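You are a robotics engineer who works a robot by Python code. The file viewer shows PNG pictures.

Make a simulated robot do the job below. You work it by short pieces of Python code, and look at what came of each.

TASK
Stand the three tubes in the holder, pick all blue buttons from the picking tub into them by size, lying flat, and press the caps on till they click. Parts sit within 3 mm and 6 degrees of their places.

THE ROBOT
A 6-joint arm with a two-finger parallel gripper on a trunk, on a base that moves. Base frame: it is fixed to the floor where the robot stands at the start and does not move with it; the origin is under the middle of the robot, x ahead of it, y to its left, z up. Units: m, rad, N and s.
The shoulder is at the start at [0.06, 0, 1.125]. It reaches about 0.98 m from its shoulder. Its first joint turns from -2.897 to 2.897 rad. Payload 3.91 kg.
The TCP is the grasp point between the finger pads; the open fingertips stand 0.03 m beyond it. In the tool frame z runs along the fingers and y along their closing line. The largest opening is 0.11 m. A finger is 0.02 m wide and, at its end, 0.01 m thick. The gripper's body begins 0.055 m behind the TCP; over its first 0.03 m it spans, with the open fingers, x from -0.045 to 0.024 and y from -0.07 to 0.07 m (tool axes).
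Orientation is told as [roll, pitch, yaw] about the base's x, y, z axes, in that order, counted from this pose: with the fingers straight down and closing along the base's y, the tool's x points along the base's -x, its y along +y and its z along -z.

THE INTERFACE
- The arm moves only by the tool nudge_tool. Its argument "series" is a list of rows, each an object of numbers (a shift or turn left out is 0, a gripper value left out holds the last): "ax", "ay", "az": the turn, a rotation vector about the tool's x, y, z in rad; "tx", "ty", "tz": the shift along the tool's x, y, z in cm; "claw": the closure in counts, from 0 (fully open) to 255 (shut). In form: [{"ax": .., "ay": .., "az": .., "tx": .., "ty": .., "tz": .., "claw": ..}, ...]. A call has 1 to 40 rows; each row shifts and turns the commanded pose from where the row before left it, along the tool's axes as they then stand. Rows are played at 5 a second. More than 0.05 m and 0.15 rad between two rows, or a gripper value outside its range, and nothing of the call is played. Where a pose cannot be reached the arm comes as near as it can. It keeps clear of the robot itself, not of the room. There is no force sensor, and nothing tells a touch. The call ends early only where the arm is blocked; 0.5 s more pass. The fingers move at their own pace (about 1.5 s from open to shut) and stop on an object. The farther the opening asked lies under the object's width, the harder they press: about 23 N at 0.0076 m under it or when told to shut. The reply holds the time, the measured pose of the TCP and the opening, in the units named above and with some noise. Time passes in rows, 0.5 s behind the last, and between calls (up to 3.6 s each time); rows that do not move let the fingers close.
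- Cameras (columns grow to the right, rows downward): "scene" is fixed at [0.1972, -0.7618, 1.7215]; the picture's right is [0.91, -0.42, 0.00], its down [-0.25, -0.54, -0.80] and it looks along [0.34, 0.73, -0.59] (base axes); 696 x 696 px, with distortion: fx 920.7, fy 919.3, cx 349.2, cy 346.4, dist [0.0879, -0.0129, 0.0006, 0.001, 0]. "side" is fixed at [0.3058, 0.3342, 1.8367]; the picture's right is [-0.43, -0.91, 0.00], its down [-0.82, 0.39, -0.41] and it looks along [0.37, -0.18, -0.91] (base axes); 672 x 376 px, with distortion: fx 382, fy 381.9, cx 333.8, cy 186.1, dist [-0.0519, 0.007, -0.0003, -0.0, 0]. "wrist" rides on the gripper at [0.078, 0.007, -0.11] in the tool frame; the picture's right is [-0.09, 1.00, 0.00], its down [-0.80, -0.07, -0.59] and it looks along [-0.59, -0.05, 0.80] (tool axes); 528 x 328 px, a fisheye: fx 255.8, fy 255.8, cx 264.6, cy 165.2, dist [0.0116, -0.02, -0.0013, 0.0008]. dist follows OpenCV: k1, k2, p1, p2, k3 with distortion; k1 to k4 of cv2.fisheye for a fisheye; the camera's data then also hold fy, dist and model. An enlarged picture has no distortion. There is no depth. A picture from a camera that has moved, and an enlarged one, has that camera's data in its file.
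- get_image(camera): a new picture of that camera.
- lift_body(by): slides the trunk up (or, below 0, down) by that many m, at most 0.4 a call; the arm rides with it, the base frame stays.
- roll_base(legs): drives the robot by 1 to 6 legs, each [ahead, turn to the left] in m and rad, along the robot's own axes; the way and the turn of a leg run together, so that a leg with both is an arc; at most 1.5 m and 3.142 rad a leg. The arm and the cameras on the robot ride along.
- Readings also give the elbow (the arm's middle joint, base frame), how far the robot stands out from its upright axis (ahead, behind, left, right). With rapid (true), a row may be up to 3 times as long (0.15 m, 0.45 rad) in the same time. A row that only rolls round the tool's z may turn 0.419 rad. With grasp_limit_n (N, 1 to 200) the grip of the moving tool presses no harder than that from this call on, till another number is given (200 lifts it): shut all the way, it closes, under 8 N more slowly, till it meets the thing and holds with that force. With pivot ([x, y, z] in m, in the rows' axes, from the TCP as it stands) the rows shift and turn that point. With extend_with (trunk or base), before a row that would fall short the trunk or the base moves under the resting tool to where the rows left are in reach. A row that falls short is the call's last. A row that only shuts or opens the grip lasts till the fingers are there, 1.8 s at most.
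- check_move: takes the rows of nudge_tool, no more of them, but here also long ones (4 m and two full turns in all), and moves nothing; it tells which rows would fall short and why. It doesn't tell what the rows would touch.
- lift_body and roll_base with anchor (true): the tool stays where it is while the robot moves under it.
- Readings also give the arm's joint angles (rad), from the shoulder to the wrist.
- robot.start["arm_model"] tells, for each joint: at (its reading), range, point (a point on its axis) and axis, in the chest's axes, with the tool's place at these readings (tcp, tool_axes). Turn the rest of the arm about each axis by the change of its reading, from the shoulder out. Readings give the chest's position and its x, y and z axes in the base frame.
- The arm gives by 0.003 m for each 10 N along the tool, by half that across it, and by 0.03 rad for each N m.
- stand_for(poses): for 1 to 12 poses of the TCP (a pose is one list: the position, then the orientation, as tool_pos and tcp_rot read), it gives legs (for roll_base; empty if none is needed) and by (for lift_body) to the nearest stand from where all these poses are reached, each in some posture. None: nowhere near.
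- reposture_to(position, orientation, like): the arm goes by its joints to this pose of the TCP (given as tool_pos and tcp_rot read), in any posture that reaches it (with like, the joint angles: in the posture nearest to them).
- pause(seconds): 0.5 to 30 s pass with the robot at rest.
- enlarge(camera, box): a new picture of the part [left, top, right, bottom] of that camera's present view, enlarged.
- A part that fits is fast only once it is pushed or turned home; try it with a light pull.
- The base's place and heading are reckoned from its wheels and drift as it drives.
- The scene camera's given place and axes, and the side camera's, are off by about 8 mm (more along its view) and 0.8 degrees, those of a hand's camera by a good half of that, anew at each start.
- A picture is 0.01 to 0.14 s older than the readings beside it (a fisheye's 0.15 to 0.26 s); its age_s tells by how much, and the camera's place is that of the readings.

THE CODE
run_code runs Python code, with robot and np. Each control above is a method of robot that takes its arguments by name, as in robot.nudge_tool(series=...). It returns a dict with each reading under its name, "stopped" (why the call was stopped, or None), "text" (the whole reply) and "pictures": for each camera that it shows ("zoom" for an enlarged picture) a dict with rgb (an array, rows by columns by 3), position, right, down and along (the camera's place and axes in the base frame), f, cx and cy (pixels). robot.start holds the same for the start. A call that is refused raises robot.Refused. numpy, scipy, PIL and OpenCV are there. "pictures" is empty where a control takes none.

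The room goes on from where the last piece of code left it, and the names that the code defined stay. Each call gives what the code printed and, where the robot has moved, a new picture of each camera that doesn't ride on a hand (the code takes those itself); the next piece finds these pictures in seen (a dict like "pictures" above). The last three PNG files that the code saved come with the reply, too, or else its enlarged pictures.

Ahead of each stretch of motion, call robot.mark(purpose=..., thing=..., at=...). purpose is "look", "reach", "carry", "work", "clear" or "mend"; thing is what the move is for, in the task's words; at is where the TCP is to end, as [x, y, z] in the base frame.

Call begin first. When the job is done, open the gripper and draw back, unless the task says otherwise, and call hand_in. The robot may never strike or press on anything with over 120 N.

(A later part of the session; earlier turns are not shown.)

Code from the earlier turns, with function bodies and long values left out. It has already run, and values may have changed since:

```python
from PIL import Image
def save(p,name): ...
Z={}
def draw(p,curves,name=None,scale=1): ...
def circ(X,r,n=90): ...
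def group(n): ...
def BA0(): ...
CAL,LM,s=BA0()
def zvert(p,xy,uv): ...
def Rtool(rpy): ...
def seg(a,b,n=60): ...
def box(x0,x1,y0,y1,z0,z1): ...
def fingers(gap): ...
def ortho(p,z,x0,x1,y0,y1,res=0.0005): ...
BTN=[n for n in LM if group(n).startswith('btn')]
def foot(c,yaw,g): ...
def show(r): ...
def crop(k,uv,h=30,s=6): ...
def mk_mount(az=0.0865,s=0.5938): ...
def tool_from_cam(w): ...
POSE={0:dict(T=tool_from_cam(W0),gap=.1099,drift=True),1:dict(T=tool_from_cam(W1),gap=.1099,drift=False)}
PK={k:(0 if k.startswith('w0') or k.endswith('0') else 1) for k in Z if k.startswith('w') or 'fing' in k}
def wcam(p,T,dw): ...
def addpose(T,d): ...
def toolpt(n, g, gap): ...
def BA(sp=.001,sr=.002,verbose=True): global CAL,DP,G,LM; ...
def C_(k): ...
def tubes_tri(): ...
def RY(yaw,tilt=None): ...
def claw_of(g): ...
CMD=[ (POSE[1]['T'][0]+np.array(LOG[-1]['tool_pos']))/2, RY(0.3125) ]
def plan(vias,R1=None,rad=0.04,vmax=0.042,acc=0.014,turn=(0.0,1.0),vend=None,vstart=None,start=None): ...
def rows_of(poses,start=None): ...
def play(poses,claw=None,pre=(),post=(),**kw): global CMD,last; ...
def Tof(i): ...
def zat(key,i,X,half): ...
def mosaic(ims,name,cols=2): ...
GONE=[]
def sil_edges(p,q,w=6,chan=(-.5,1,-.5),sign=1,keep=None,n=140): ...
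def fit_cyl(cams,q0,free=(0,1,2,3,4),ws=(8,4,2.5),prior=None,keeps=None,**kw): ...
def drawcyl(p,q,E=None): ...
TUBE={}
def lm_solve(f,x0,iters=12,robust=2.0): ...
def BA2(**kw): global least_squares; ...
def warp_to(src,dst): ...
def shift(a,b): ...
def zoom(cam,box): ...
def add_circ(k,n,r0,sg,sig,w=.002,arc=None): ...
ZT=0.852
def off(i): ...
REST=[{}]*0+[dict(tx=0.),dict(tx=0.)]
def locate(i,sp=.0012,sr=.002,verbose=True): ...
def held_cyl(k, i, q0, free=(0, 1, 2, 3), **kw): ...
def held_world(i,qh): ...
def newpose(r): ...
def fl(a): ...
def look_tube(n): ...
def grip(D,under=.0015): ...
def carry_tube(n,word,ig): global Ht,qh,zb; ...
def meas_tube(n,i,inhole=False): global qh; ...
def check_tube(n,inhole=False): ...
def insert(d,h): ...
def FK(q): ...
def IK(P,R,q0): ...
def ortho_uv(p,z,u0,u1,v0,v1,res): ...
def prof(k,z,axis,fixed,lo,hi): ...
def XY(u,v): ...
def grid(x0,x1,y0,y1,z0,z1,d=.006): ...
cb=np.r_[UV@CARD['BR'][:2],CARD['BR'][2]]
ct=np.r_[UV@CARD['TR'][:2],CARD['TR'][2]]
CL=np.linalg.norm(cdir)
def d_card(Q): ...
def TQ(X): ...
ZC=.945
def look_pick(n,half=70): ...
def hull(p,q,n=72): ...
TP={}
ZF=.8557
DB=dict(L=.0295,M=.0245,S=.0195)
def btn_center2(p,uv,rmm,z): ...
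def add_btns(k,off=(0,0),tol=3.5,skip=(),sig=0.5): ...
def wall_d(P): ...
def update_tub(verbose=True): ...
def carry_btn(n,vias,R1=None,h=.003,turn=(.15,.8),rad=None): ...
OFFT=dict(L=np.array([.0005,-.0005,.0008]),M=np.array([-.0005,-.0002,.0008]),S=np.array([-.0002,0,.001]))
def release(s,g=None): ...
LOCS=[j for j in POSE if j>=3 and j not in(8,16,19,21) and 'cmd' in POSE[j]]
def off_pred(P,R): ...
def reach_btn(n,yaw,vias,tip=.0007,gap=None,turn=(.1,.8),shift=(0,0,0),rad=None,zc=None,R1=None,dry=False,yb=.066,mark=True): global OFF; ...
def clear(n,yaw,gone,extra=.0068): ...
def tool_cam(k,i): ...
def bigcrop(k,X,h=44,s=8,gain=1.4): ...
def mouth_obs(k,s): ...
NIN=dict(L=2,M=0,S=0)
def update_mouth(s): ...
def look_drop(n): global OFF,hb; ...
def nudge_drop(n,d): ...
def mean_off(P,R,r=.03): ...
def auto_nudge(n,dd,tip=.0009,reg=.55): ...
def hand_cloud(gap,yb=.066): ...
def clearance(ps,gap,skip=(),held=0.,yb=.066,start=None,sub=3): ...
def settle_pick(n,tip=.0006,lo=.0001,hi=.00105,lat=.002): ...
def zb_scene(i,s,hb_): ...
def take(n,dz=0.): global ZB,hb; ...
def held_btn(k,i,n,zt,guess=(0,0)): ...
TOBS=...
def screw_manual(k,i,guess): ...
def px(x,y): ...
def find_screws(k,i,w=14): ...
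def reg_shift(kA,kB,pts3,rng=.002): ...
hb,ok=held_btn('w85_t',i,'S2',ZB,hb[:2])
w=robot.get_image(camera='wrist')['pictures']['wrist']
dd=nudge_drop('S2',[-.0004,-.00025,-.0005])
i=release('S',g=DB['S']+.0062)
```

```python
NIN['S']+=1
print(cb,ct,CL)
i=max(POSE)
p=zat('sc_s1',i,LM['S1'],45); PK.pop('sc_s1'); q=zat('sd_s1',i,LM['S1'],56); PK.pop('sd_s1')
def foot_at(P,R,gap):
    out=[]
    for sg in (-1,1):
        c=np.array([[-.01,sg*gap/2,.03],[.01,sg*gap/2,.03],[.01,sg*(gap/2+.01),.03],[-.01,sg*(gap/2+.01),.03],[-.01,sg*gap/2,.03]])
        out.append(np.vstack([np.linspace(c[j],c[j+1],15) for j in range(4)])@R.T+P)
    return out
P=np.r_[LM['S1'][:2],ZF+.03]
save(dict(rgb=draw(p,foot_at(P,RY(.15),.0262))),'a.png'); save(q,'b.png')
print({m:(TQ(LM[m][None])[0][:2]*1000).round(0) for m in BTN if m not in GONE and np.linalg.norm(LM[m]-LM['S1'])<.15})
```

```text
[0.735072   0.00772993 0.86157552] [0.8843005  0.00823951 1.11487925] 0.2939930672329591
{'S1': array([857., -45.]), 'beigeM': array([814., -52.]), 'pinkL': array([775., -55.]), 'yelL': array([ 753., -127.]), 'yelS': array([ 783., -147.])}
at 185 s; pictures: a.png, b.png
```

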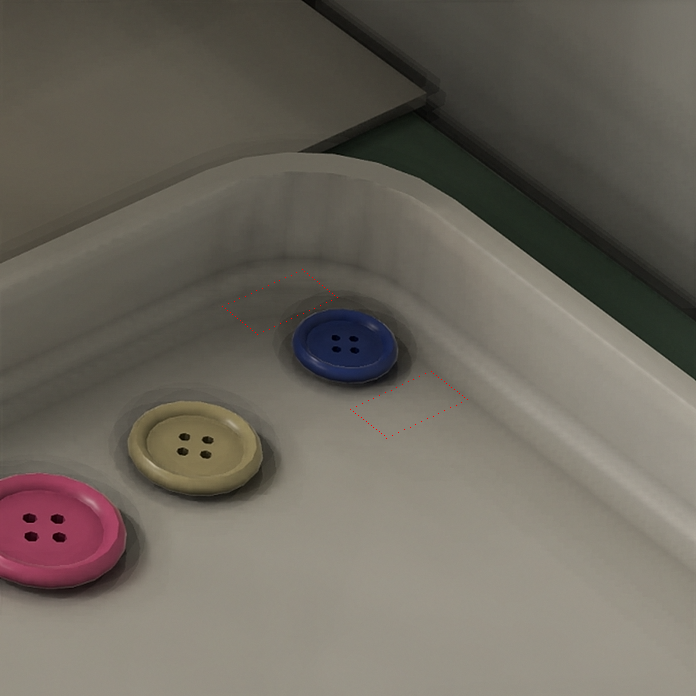

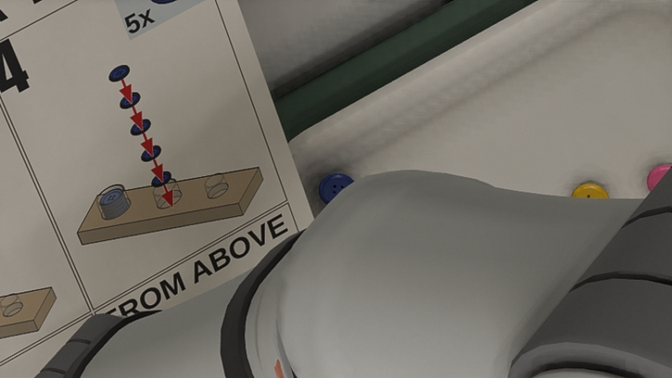

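```python
_hand_cloud=hand_cloud
def hand_cloud(gap,yb=.057):
    H=_hand_cloud(gap,yb)
    cyl=np.vstack([circ([0,0,z],.043,40) for z in np.linspace(-.25,-.10,31)])
    H['body']=np.vstack([grid(-.025,.025,-yb,yb,-.102,-.055),grid(-.045,.024,-.03,.03,-.11,-.055),cyl]); return H
R1=RY(.15); OFF=off_pred(LM['S1'],R1); print('OFF',OFF*1000)
print([(j,(TQ(POSE[j]['cmd'][0][None])[0]*1000).round(0),round(np.degrees(np.arctan2(-POSE[j]['cmd'][1][1,0],-POSE[j]['cmd'][1][0,0]))),(off(j)*1000).round(1)) for j in LOCS if POSE[j]['cmd'][0][0]>.78])
uS,vS=TQ(LM['S1'][None])[0][:2]
c=CMD[0].copy()
e1=np.r_[XY(uS-.003,vS-.016),ZF+.03+.0085]-OFF
V=[[c[0],c[1],ZC],[*XY(.70,-.085),ZC],[*XY(uS-.004,-.092),ZC-.012],[*XY(uS-.003,-.078),e1[2]+.002],e1]
ps=plan(V,R1=R1,rad=[.018,.12,.05,.015],acc=.011,vend=(.02,.008)); print(len(ps),clearance(ps,.0262,skip=('tubeL','tubeM','tubeS'),yb=.057))
prev=CMD
for P,R in ps:
    cl=clearance([(P,R)],.0262,skip=('tubeL','tubeM','tubeS'),yb=.057,start=prev); prev=(P,R); print((TQ((P+OFF)[None])[0]*1000).round(0),cl)
e2=np.r_[XY(uS-.003,vS-.0008),ZF+.03+.0007]-OFF
ps2=[(e1*[1,1,1]+np.r_[XY(0,.008),-.0005],R1),(np.r_[e2[:2],e1[2]-.002],R1),(e2,R1)]
prev=(e1,R1)
for P,R in ps2:
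    cl=clearance([(P,R)],.0262,skip=('tubeL','tubeM','tubeS'),yb=.057,start=prev); prev=(P,R); print((TQ((P+OFF)[None])[0]*1000).round(0),cl)
print(robot.check_move(series=rows_of(ps+ps2))['text'])
```

```text
OFF [-1.42007206 -0.26754423  0.40462061]
[(17, array([ 830., -204.,  899.]), 9, array([-2.3, -0.7,  0.8])), (18, array([ 832., -204.,  885.]), 9, array([-2.4,  0.3,  0.6])), (22, array([ 834., -154.,  886.]), 9, array([-1.9,  0.1,  0.5])), (30, array([ 772., -228.,  886.]), 77, array([-1.2, -1.4,  0.5])), (47, array([ 800., -103.,  885.]), 9, array([-0.5, -0.1,  0.3])), (52, array([ 840., -104.,  886.]), 9, array([-2. ,  0.5,  1.4]))]
16 {'reach': -0.0, 'roll': 1, 'card': 12.2, 'wall': 26.2, 'arm-card': 19.6, 'tub': 14.0, 'btn': 3.2}
[675. 164. 928.] {'reach': -0.0, 'roll': 1, 'card': 56.1, 'wall': 205.5, 'arm-card': 134.5, 'tub': 148.5, 'btn': 189.6}
[675. 156. 943.] {'reach': -0.0, 'roll': 1, 'card': 61.1, 'wall': 204.7, 'arm-card': 139.5, 'tub': 144.7, 'btn': 186.7}
[678. 128. 945.] {'reach': -0.0, 'roll': 1, 'card': 64.4, 'wall': 202.0, 'arm-card': 142.8, 'tub': 118.5, 'btn': 162.4}
[682.  90. 945.] {'reach': -0.0, 'roll': 1, 'card': 61.3, 'wall': 198.3, 'arm-card': 139.6, 'tub': 83.5, 'btn': 130.7}
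[686.  49. 945.] {'reach': -0.0, 'roll': 1, 'card': 57.9, 'wall': 194.4, 'arm-card': 136.3, 'tub': 51.1, 'btn': 101.6}
[690.   9. 945.] {'reach': -0.0, 'roll': 1, 'card': 53.7, 'wall': 189.5, 'arm-card': 132.0, 'tub': 38.3, 'btn': 76.8}
[701. -30. 945.] {'reach': -0.0, 'roll': 1, 'card': 46.2, 'wall': 179.0, 'arm-card': 126.6, 'tub': 37.8, 'btn': 58.3}
[722. -65. 943.] {'reach': -0.0, 'roll': 1, 'card': 45.4, 'wall': 158.2, 'arm-card': 119.9, 'tub': 37.4, 'btn': 56.8}
[756. -86. 941.] {'reach': -0.0, 'roll': 1, 'card': 43.9, 'wall': 124.1, 'arm-card': 104.3, 'tub': 47.5, 'btn': 49.9}
[796. -90. 938.] {'reach': -0.0, 'roll': 1, 'card': 38.2, 'wall': 83.9, 'arm-card': 80.1, 'tub': 57.2, 'btn': 46.7}
[832. -90. 932.] {'reach': -0.0, 'roll': 1, 'card': 39.7, 'wall': 48.3, 'arm-card': 61.0, 'tub': 46.4, 'btn': 41.6}
[851. -86. 918.] {'reach': -0.0, 'roll': 1, 'card': 36.2, 'wall': 28.6, 'arm-card': 47.7, 'tub': 22.1, 'btn': 28.0}
[852. -80. 904.] {'reach': -0.0, 'roll': 1, 'card': 29.9, 'wall': 27.7, 'arm-card': 39.5, 'tub': 17.9, 'btn': 12.8}
[853. -74. 898.] {'reach': -0.0, 'roll': 1, 'card': 24.2, 'wall': 27.3, 'arm-card': 33.1, 'tub': 16.7, 'btn': 7.2}
[853. -67. 895.] {'reach': -0.0, 'roll': 1, 'card': 17.6, 'wall': 26.7, 'arm-card': 25.8, 'tub': 15.7, 'btn': 4.2}
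[854. -61. 894.] {'reach': -0.0, 'roll': 1, 'card': 12.2, 'wall': 26.2, 'arm-card': 19.6, 'tub': 14.0, 'btn': 3.2}
[854. -53. 894.] {'reach': -0.0, 'roll': 1, 'card': 6.4, 'wall': 26.2, 'arm-card': 11.8, 'tub': 8.4, 'btn': 2.7}
[854. -46. 892.] {'reach': -0.0, 'roll': 1, 'card': 5.9, 'wall': 26.2, 'arm-card': 4.6, 'tub': 1.9, 'btn': 1.7}
[854. -46. 886.] {'reach': -0.0, 'roll': 1, 'card': 7.4, 'wall': 26.2, 'arm-card': 3.9, 'tub': 1.0, 'btn': 2.6}
every row is in reach
at 185 s; pictures: scene, side
```

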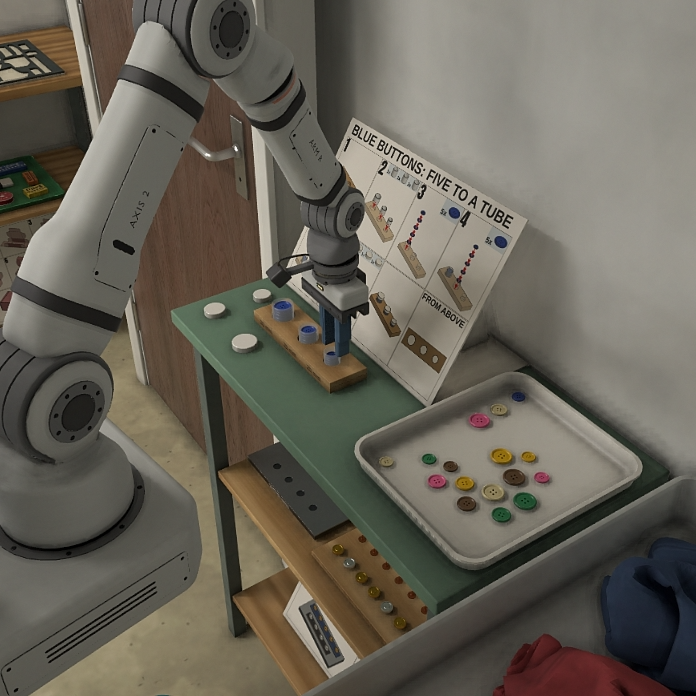

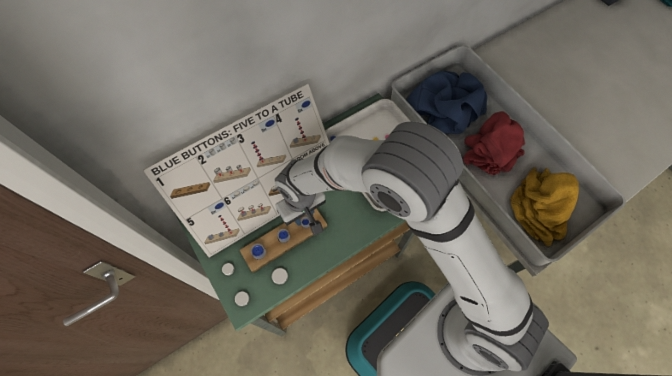

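```python
robot.mark(purpose='reach',thing='small blue button',at=fl(e2+OFF))
r=play(ps,post=REST); i=look_pick('S1'); LOCS.append(i); T=Tof(i); print((TQ(T[0][None])*1000).round(1))
zat('sd_c',i,T[0]+[0,0.04,.15],90); zat('sc_c',i,T[0]+[0,0.04,.13],110); save(Z['sd_c'],'c.png')
```

```text
18 rows t 189.0 cmd [0.8548 0.0671 0.8938] | read-cmd [-1.2 -0.4 -0.4] [-2.3  1.7 -2. ] | cam-cmd [-0.8 -0.5 -0.9] [-1.4  0.7 -4.8] gap 0.0262 
locate 91 2 4 d [-0.4  0.1 -0.1 -0.2 -2.2 -0.2] sd [0.08 0.13 0.2  1.5  1.4  1.55] max res 1.5 true-cmd [-1.79 -0.13  0.26]
S1 in tool [-3.27 15.89 36.29] tip above ZF 8.35
[[853.5 -60.7 894.1]]
at 189 s; pictures: scene, side, a.png, b.png, c.png
```

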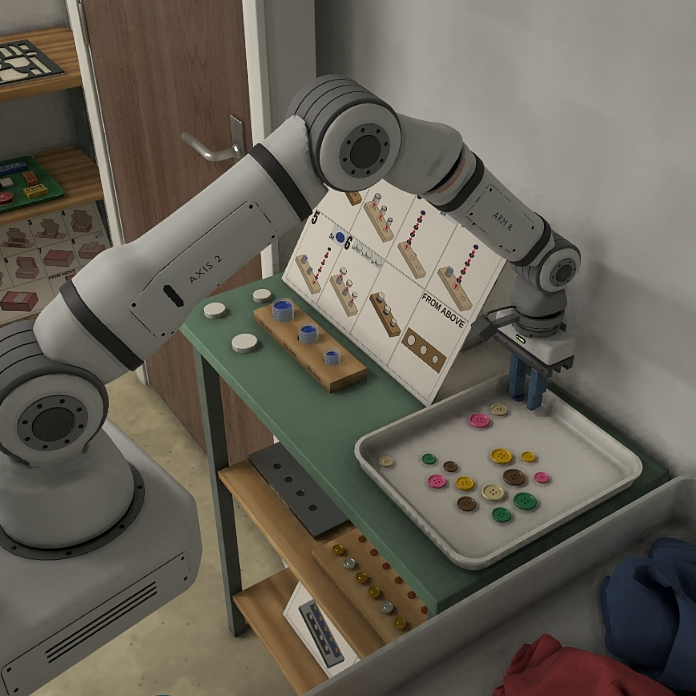

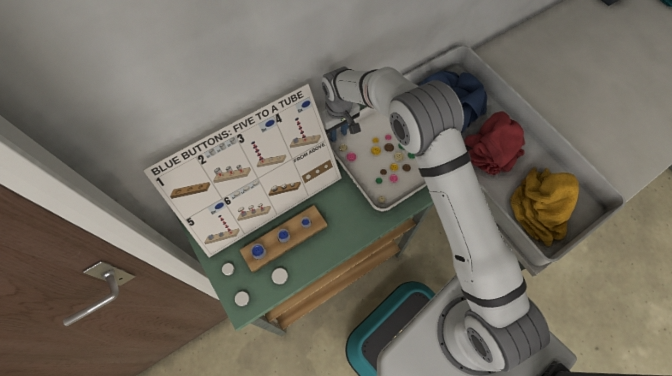

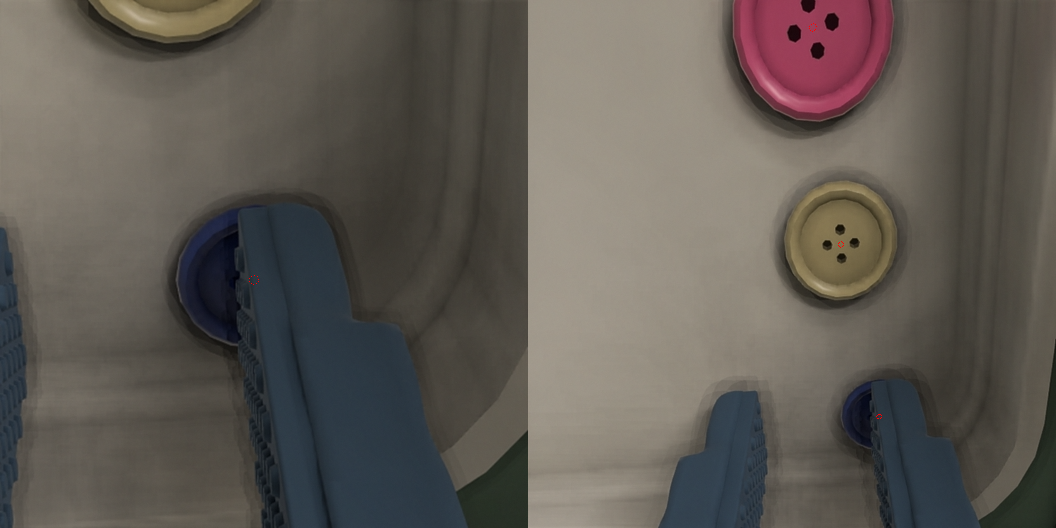

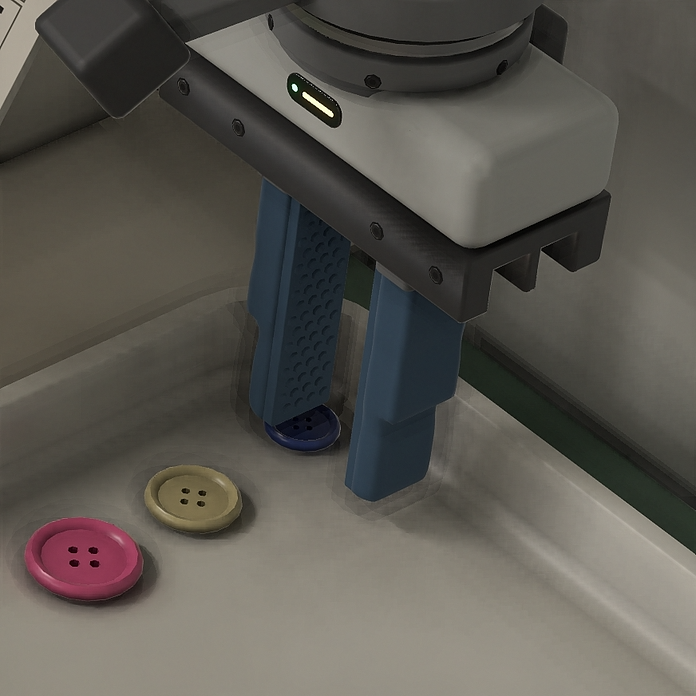

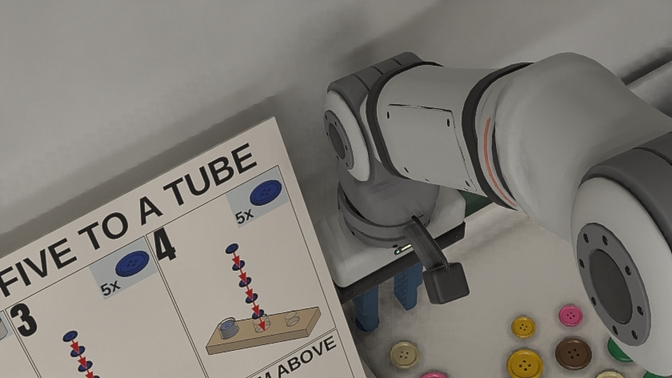

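```python
c=CMD[0].copy(); R1=CMD[1].copy(); OFF=off(91)
d=np.r_[XY(0,.0146),0]
ps2=[(c+d*.4+[0,0,-.0003],R1),(c+d*.85+[0,0,-.0012],R1),(c+d+[0,0,-.003],R1),(c+d+[0,0,-.0073],R1)]
r=play(ps2,post=REST); i=look_pick('S1'); LOCS.append(i); T=Tof(i); print((TQ(T[0][None])*1000).round(1))
zat('sd_c',i,T[0]+[0,0.04,.15],90); save(Z['sd_c'],'c.png')
```

```text
6 rows t 190.3 cmd [0.8526 0.0816 0.8865] | read-cmd [ 0.9 -1.4 -1.8] [-2.1  0.7 -2. ] | cam-cmd [-1.1 -0.5 -1.6] [-1.2  0.3 -3.7] gap 0.0262 
locate 92 3 4 d [ 0.6 -0.3 -0.2  1.4 -1.2  0. ] sd [0.08 0.09 0.17 1.49 1.28 1.32] max res 1.5 true-cmd [-1.22 -0.47  0.08]
S1 in tool [-2.81  1.65 28.85] tip above ZF 0.88
[[854.  -46.5 886.6]]
at 190 s; pictures: scene, side, a.png, b.png, c.png
```

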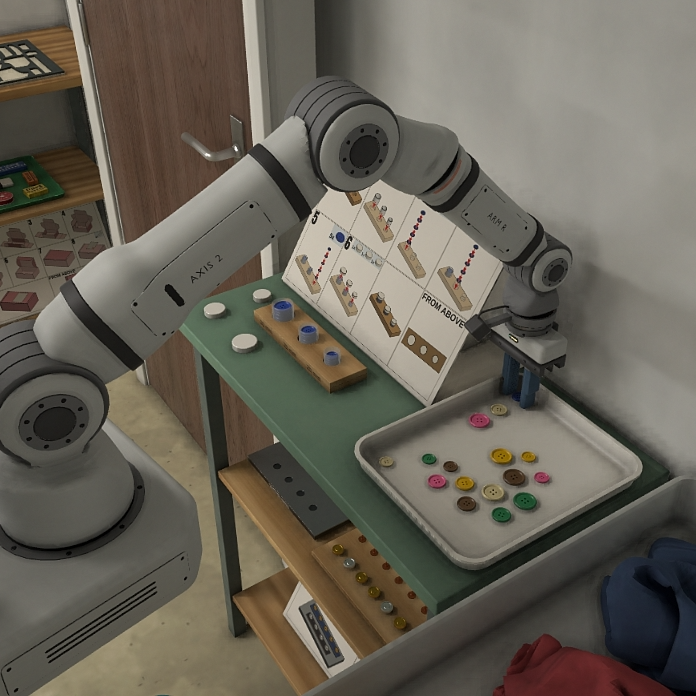

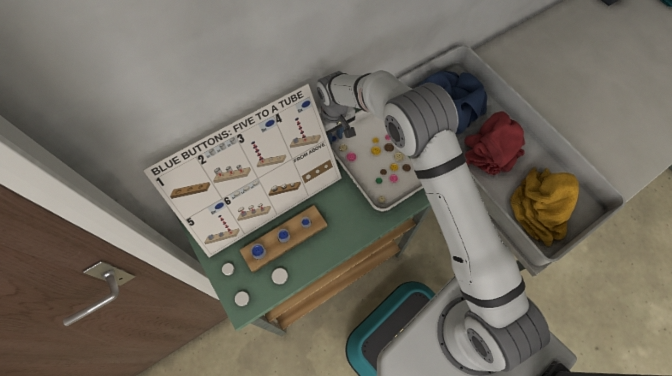

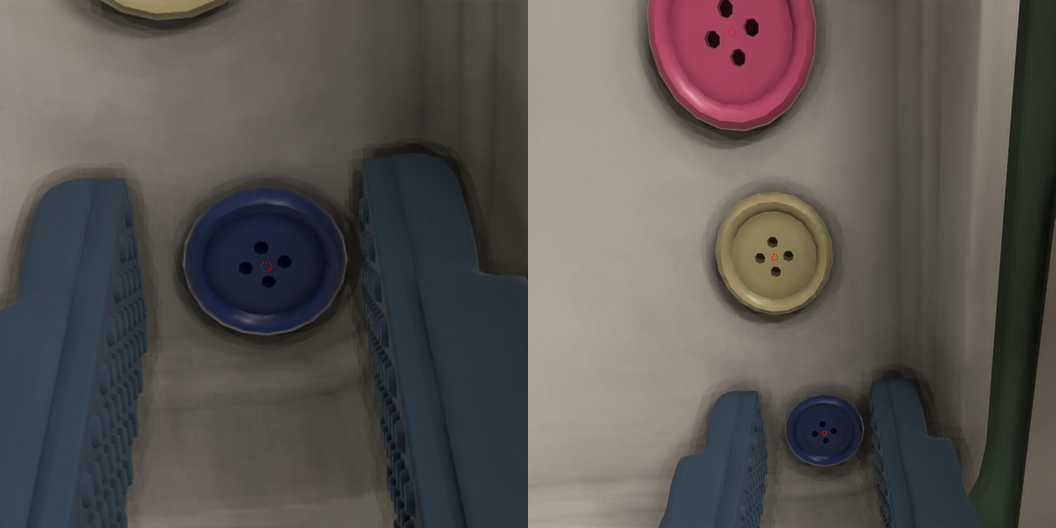

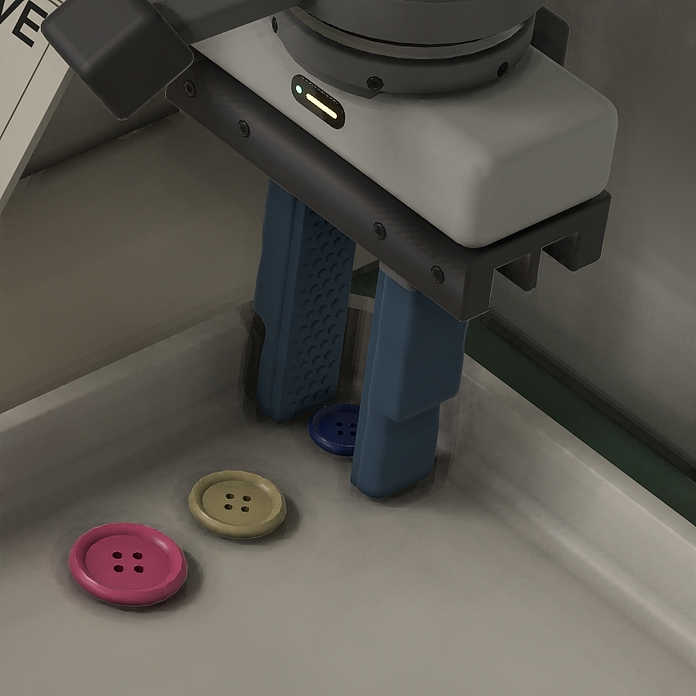

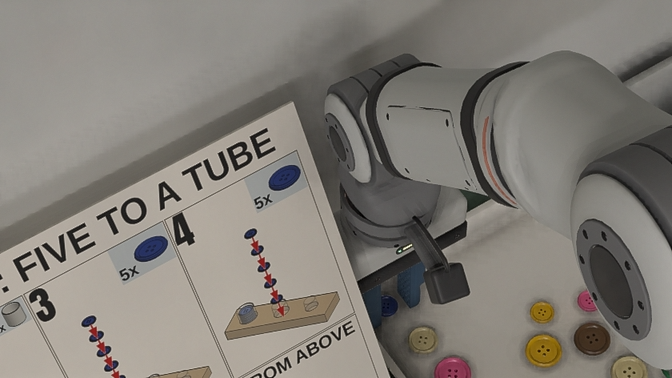

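```python
take('S1')
i=max(POSE); save(Z['w%d_b'%i],'b.png')
TP['S'][:2]=update_mouth('S')
```

```text
2 rows t 191.4 cmd [0.8526 0.0816 0.8865] | read-cmd [ 0.6 -1.5 -2.1] [-2.3  1.7 -2. ] | cam-cmd [-1.5 -0.6 -1.8] [-1.6  1.4 -3.6] gap 0.0191 
held [-2.7   0.1  28.85] True tip above floor 0.88
mouth S moved [ 0.03 -0.12] 0.25
at 191 s; pictures: scene, side, b.png
```

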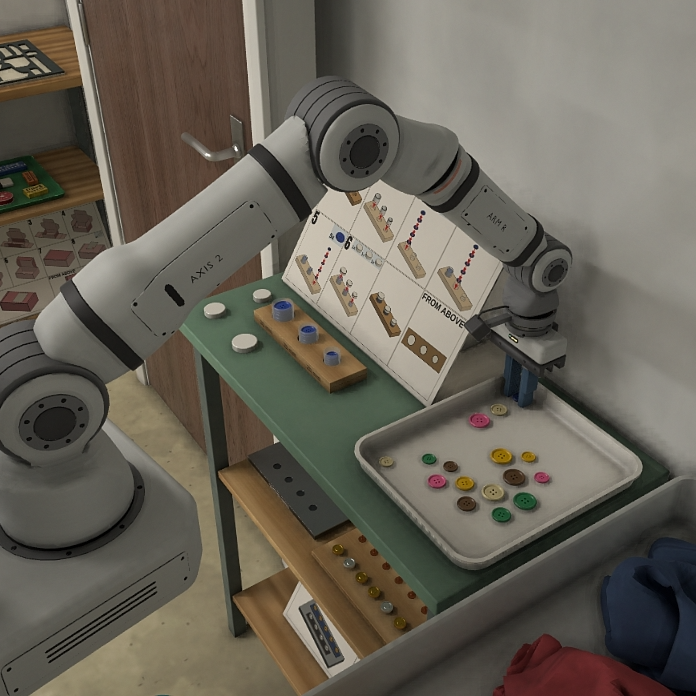

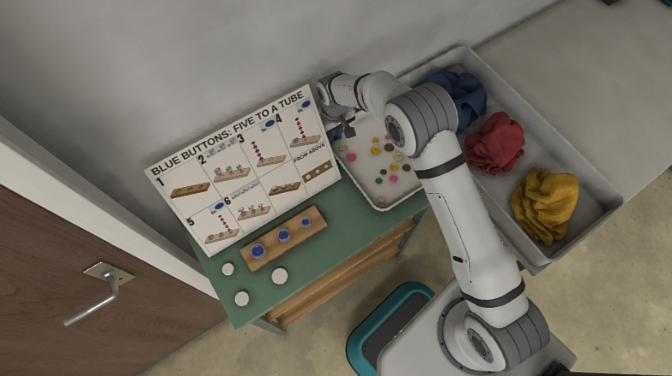

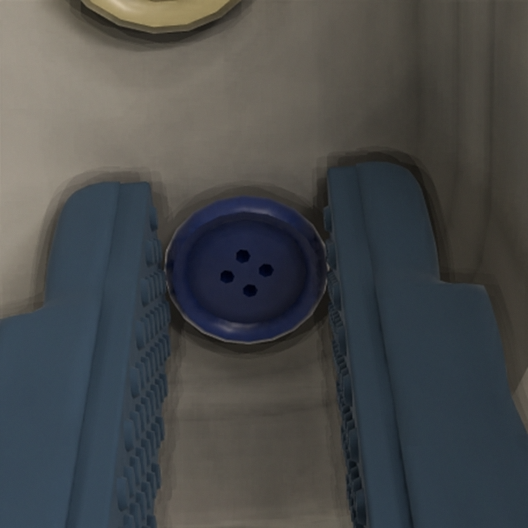

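```python
c=CMD[0].copy(); R1=CMD[1].copy(); OFF=off(92); s='S'
OFFT['S']=np.array([-.001,-.0001,-.0005])
e=TP[s]+[0,0,.03+.0026]-OFFT[s]-R1@[hb[0],hb[1],0]
u0,v0=TQ(c[None])[0][:2]
V=[c+np.r_[XY(0,-.002),.005],c+np.r_[XY(-.001,-.030),.011],[*XY(u0-.003,-.092),ZC-.012],[*XY(.70,-.085),ZC],[e[0],e[1],ZC],e]
ps=plan(V,R1=R1,rad=[.004,.015,.05,.12,.016],acc=.011,vstart=(.018,.007))
prev=CMD
for P,R in ps:
    cl=clearance([(P,R)],DB['S'],skip=('tubeS',),held=DB['S'],yb=.057,start=prev); prev=(P,R); print((TQ((P+OFF)[None])[0]*1000).round(0),cl)
cl=clearance(ps,DB['S'],skip=('tubeS',),held=DB['S'],yb=.057)
assert cl['card']>5 and cl['tub']>2 and cl['btn']>3
robot.mark(purpose='carry',thing='small blue button',at=fl(e+OFFT[s]))
r=play(ps,post=REST)
i,dd=look_drop('S1'); LOCS.append(i); print(dd*1000)
```

```text
[854. -50. 891.] {'reach': -0.0, 'roll': 1, 'card': 7.0, 'wall': 26.0, 'arm-card': 5.9, 'tubes': 293.2, 'tub': 5.9, 'btn': 18.1}
[854. -56. 893.] {'reach': -0.0, 'roll': 1, 'card': 6.9, 'wall': 26.1, 'arm-card': 10.5, 'tubes': 296.6, 'tub': 10.0, 'btn': 18.2}
[853. -63. 895.] {'reach': -0.0, 'roll': 1, 'card': 9.9, 'wall': 26.3, 'arm-card': 17.0, 'tubes': 301.8, 'tub': 14.4, 'btn': 17.6}
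[853. -75. 901.] {'reach': -0.0, 'roll': 1, 'card': 17.2, 'wall': 26.7, 'arm-card': 25.8, 'tubes': 308.8, 'tub': 15.9, 'btn': 17.9}
[850. -87. 921.] {'reach': -0.0, 'roll': 1, 'card': 28.9, 'wall': 27.9, 'arm-card': 39.0, 'tubes': 318.6, 'tub': 18.6, 'btn': 23.2}
[821. -91. 934.] {'reach': -0.0, 'roll': 1, 'card': 37.9, 'wall': 39.2, 'arm-card': 53.9, 'tubes': 316.4, 'tub': 35.0, 'btn': 35.8}
[782. -89. 939.] {'reach': -0.0, 'roll': 1, 'card': 39.2, 'wall': 71.7, 'arm-card': 73.1, 'tubes': 300.7, 'tub': 60.6, 'btn': 45.1}
[744. -81. 941.] {'reach': -0.0, 'roll': 1, 'card': 38.9, 'wall': 110.7, 'arm-card': 95.3, 'tubes': 283.2, 'tub': 56.4, 'btn': 48.1}
[714. -56. 944.] {'reach': -0.0, 'roll': 1, 'card': 51.0, 'wall': 146.3, 'arm-card': 114.0, 'tubes': 253.9, 'tub': 41.4, 'btn': 53.7}
[696. -21. 945.] {'reach': -0.0, 'roll': 1, 'card': 47.6, 'wall': 172.4, 'arm-card': 124.3, 'tubes': 218.1, 'tub': 36.7, 'btn': 57.0}
[686.  17. 945.] {'reach': -0.0, 'roll': 1, 'card': 51.9, 'wall': 187.8, 'arm-card': 130.9, 'tubes': 180.6, 'tub': 36.8, 'btn': 67.6}
[680.  57. 945.] {'reach': -0.0, 'roll': 1, 'card': 59.4, 'wall': 196.3, 'arm-card': 137.7, 'tubes': 141.8, 'tub': 42.1, 'btn': 90.4}
[675.  96. 945.] {'reach': -0.0, 'roll': 1, 'card': 64.1, 'wall': 201.8, 'arm-card': 142.4, 'tubes': 103.4, 'tub': 68.7, 'btn': 115.5}
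[670. 132. 945.] {'reach': -0.0, 'roll': 1, 'card': 68.4, 'wall': 206.8, 'arm-card': 146.8, 'tubes': 69.1, 'tub': 102.7, 'btn': 146.0}
[667. 158. 942.] {'reach': -0.0, 'roll': 1, 'card': 71.7, 'wall': 211.1, 'arm-card': 150.0, 'tubes': 44.6, 'tub': 133.2, 'btn': 174.2}
[666. 163. 928.] {'reach': -0.0, 'roll': 1, 'card': 65.8, 'wall': 213.6, 'arm-card': 144.2, 'tubes': 33.6, 'tub': 150.2, 'btn': 189.8}
[666. 163. 921.] {'reach': -0.0, 'roll': 1, 'card': 62.3, 'wall': 214.1, 'arm-card': 140.6, 'tubes': 32.8, 'tub': 150.4, 'btn': 190.0}
19 rows t 195.4 cmd [0.6353 0.2611 0.9205] | read-cmd [-0.2  0.2 -1.3] [-2.3  1.7 -2. ] | cam-cmd [-0.7 -0.8 -1.2] [-1.9  1.  -4.1] gap 0.0191 
w94_capL capL [ 0.3  -0.35  0.  ] D 39.89 0.073
mouth in wrist [-0.01 -0.36  0.  ] 0.018
locate 94 2 4 d [0.4 0.8 0.6 1.  1.5 0.7] sd [0.1  0.14 0.16 1.24 1.17 1.26] max res 0.5 true-cmd [-0.6   0.71  0.14]
held [-2.71  0.03 28.85] True button - mouth [0.34 0.7 ] tip over rim 3.24 bottom over rim 2.39
[0.3370405  0.7026742  3.24258872]
at 195 s; pictures: scene, side, a.png
```

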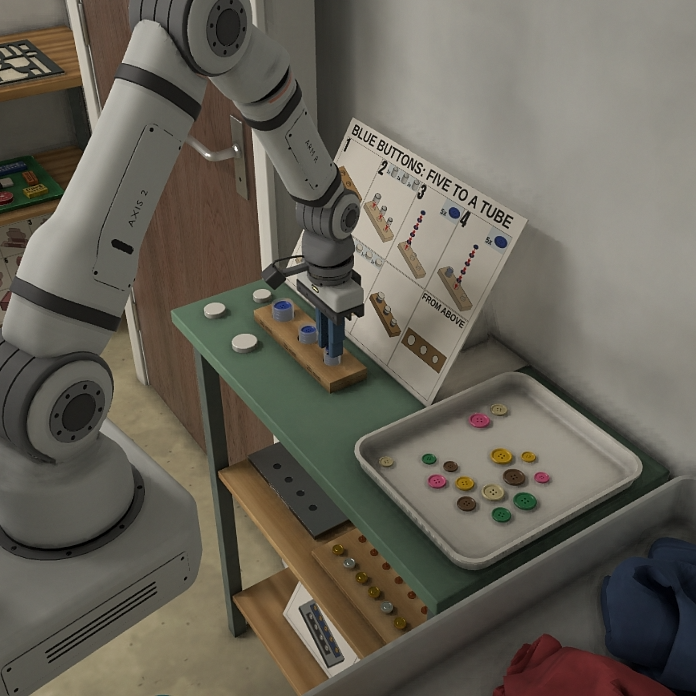

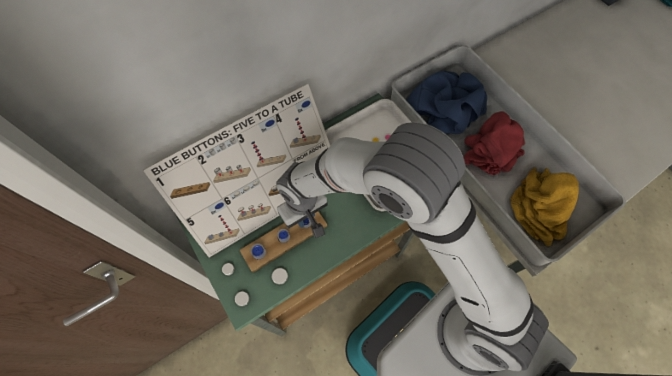

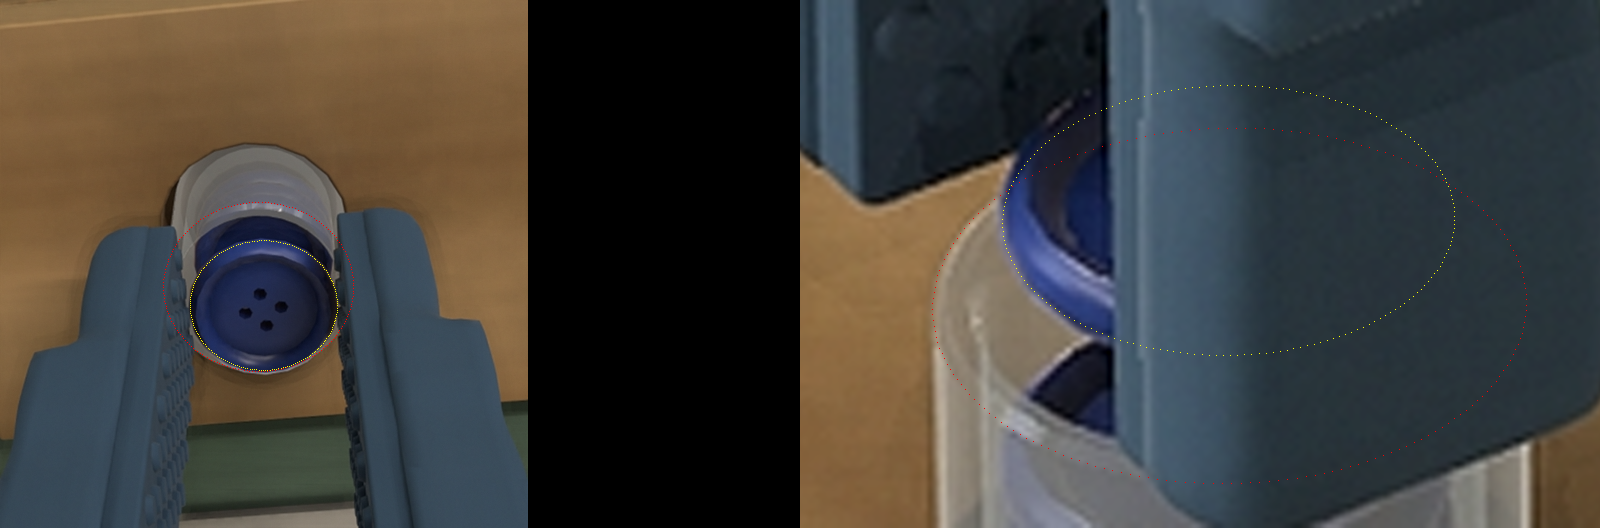

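```python
dd=nudge_drop('S1',[-.0002,-.00045,-.0012]); print(dd*1000)
```

```text
4 rows t 196.3 cmd [0.6351 0.2606 0.9193] | read-cmd [ 1.6 -0.3 -1.5] [-2.3  1.7 -2. ] | cam-cmd [-0.1  0.1 -0.5] [-2.6  1.1 -4.2] gap 0.0191 
w95_capL capL [ 0.11 -0.26  0.  ] D 39.82 0.061
mouth in wrist [-0.24  0.06  0.  ] 0.019
locate 95 2 4 d [ 0.4  0.1  0.6  1.6 -0.2  0.5] sd [0.1  0.14 0.16 1.25 1.17 1.26] max res 0.6 true-cmd [-0.6  -0.02  0.15]
held [-2.71  0.04 28.85] True button - mouth [ 0.18 -0.46] tip over rim 2.05 bottom over rim 1.2
[ 0.18398047 -0.45658425  2.04706835]
at 196 s; pictures: scene, side, a.png
```

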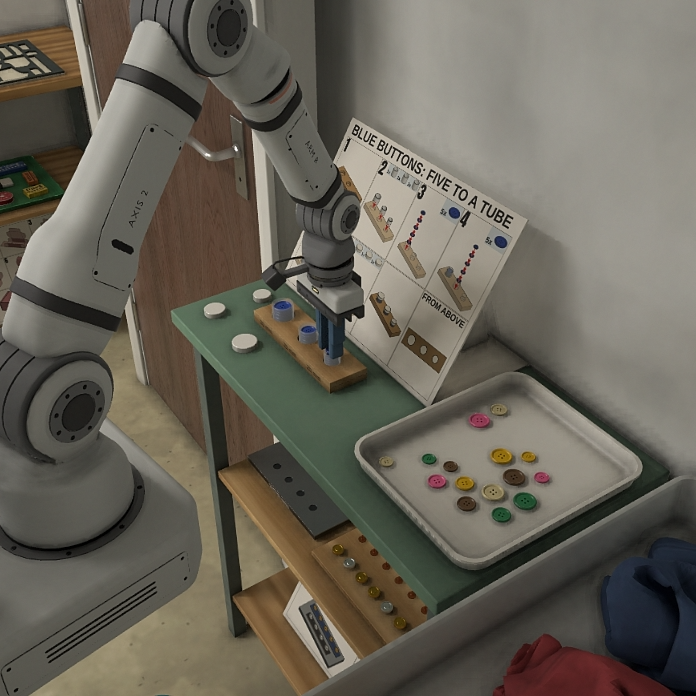

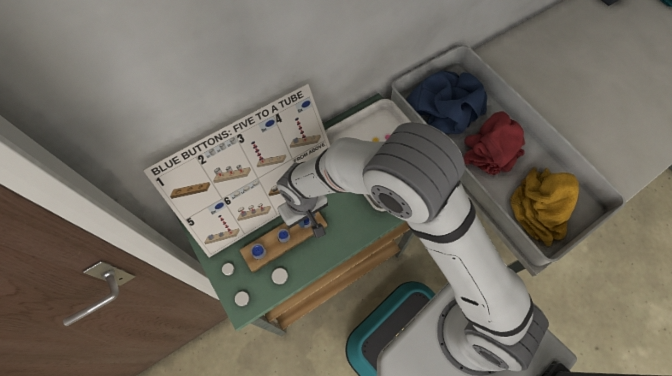

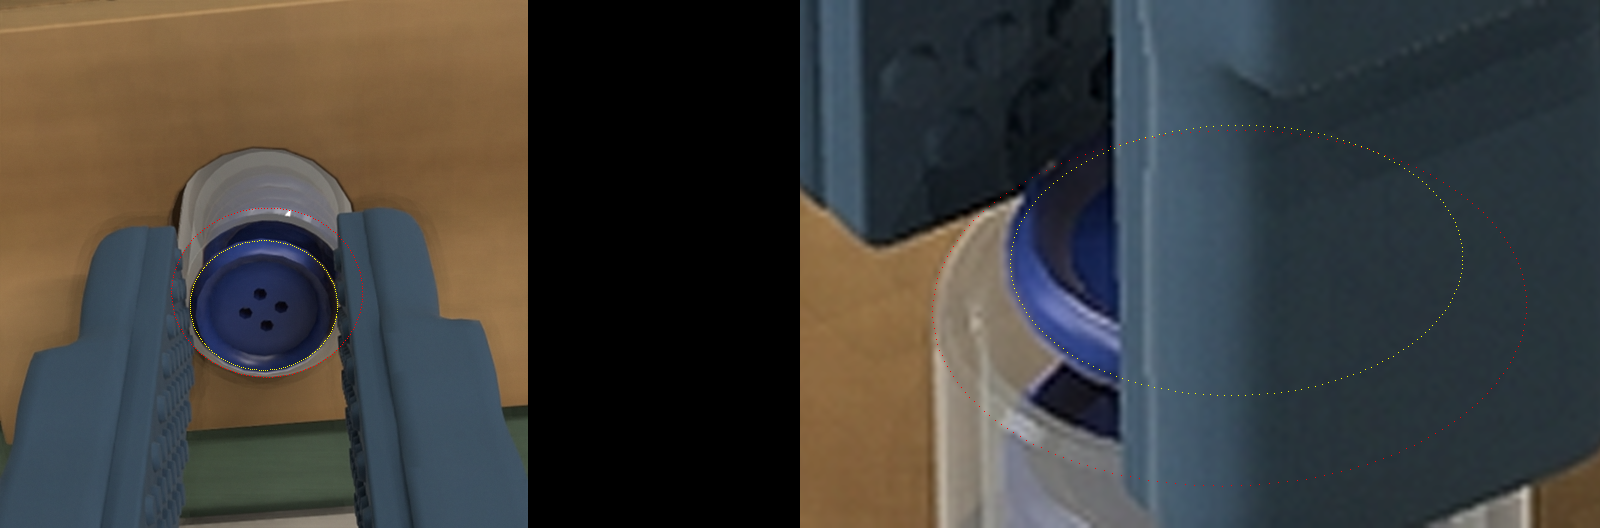

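```python
i=release('S',g=DB['S']+.0068); NIN['S']+=1
```

```text
2 rows t 197.3 cmd [0.6351 0.2606 0.9193] | read-cmd [ 1.7 -0.2 -1.8] [-2.3  1.7 -2. ] | cam-cmd [-0.   0.2 -0.7] [-2.7  1.3 -4.2] gap 0.0259
at 197 s; pictures: scene, side, a.png
```

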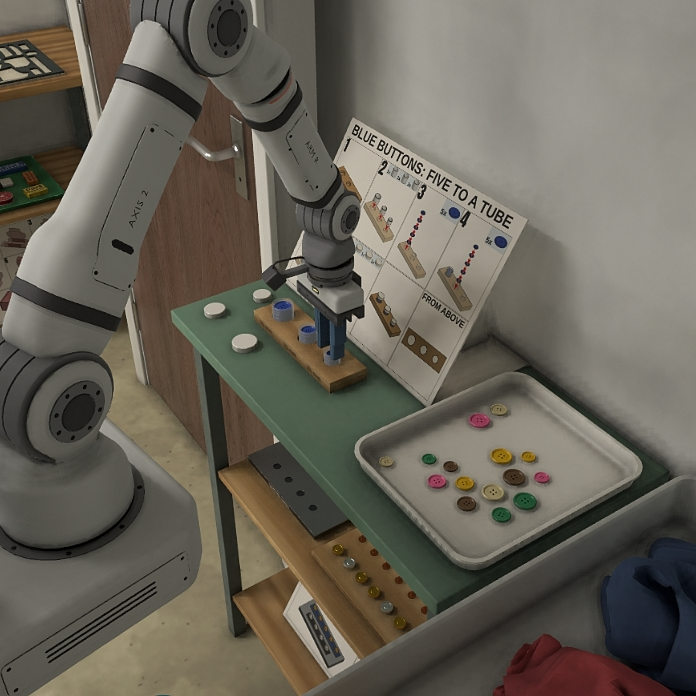

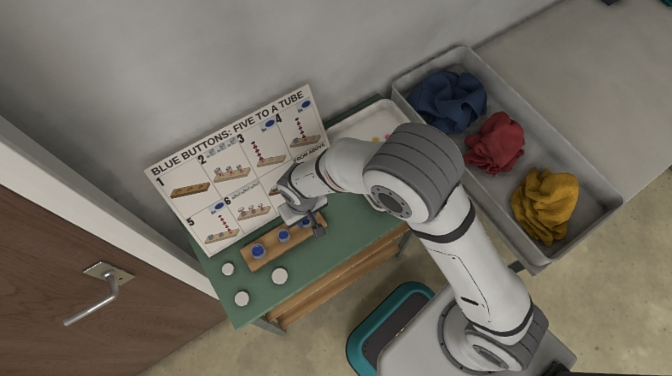

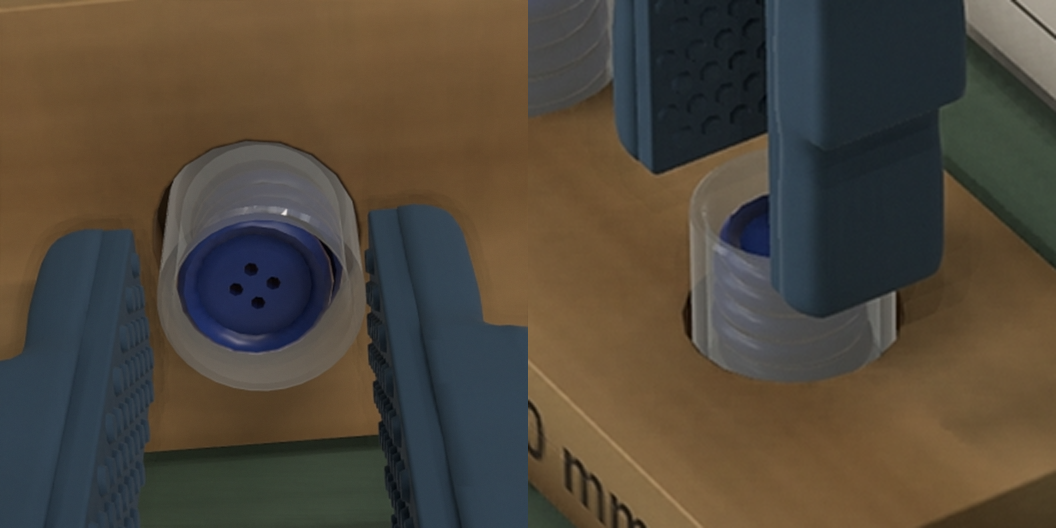

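```python
a=zoom('scene',[345,330,655,640]); save(a,'a.png')
b=zoom('scene',[190,260,290,360]); Z['sc_caps']=b; save(b,'b.png')
c_=zoom('side',[195,195,307,258]); save(c_,'c.png')
```

```text
at 197 s; pictures: a.png, b.png, c.png
```

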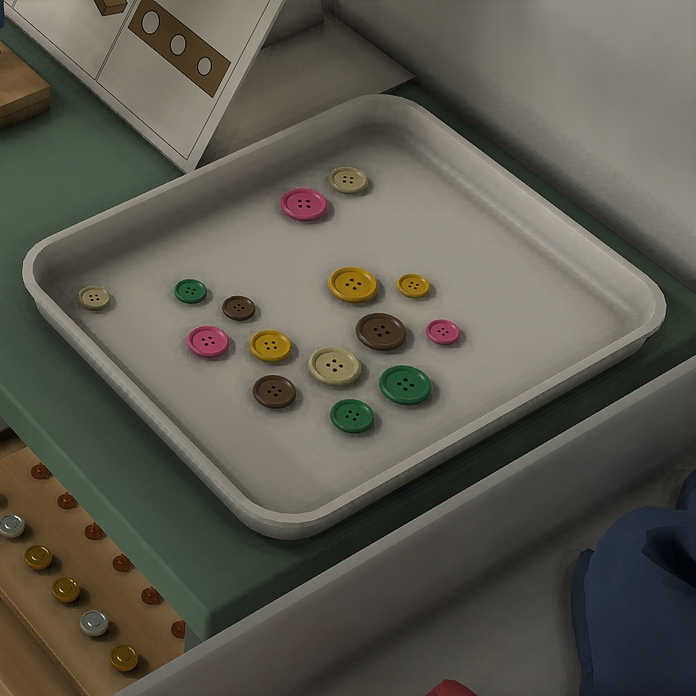

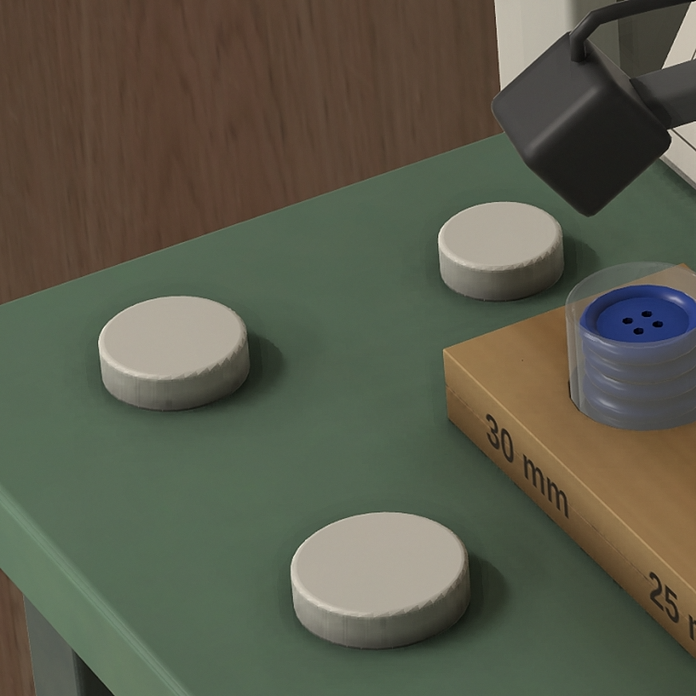

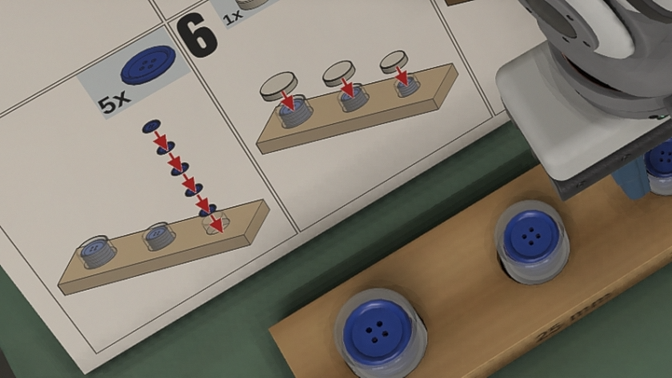

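```python
i=max(POSE); CAP={}
ims=[]
for n,r0 in (('L',.02),('M',.0175),('S',.015)):
    X=LM['cap'+n]; zat('sc_cap'+n,i,X,58); zat('sd_cap'+n,i,X,56); PK.pop('sc_cap'+n); PK.pop('sd_cap'+n)
    cams=[C_('sc_cap'+n),C_('sd_cap'+n)]
    q,e,Es=fit_cyl(cams,[X[0],X[1],ZT,ZT+.01,r0],free=(0,1,3,4),chan=(1,0,0),sign=-1,ws=(6,4,2.5)); CAP[n]=q; print(n,(q*1000).round(2),round(e,2),'LM',(X*1000).round(2))
    q2,e,Es=fit_cyl(cams,q,free=(0,1,2,3,4),chan=(1,0,0),sign=-1,ws=(3,2.5)); print('   ',(q2*1000).round(2),round(e,2))
    ims.append(draw(bigcrop('sc_cap'+n,np.r_[q[:2],ZT+.005],64,3,1.3),[circ(np.r_[q[:2],q[2]],q[4],90),circ(np.r_[q[:2],q[3]],q[4],90)]))
Image.fromarray(np.vstack(ims)).save('a.png')
for s in 'LMS': print(s,TP[s],TUBE[s][4],LM['h'+s])
```

```text
L [537.34 377.19 852.   860.54  20.02] 0.26 LM [537.37 377.15 860.53]
    [537.37 377.32 851.7  860.52  19.94] 0.23
M [523.28 484.43 852.   860.74  17.5 ] 0.24 LM [523.4  484.46 860.53]
    [523.28 484.45 851.95 860.74  17.49] 0.25
S [609.39 492.93 852.   860.66  15.03] 0.25 LM [609.44 492.95 860.53]
    [609.42 492.98 851.91 860.63  15.02] 0.24
L [0.61338205 0.40387761 0.89351074] 0.017860053740518557 [0.61388272 0.40369911 0.87099936]
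M [0.62662148 0.32895875 0.89026577] 0.015360432763415297 [0.6256413  0.32977742 0.87099936]
S [0.63698552 0.26148085 0.88735482] 0.012823628587542449 [0.63653885 0.26073473 0.87099936]
at 197 s; pictures: a.png
```

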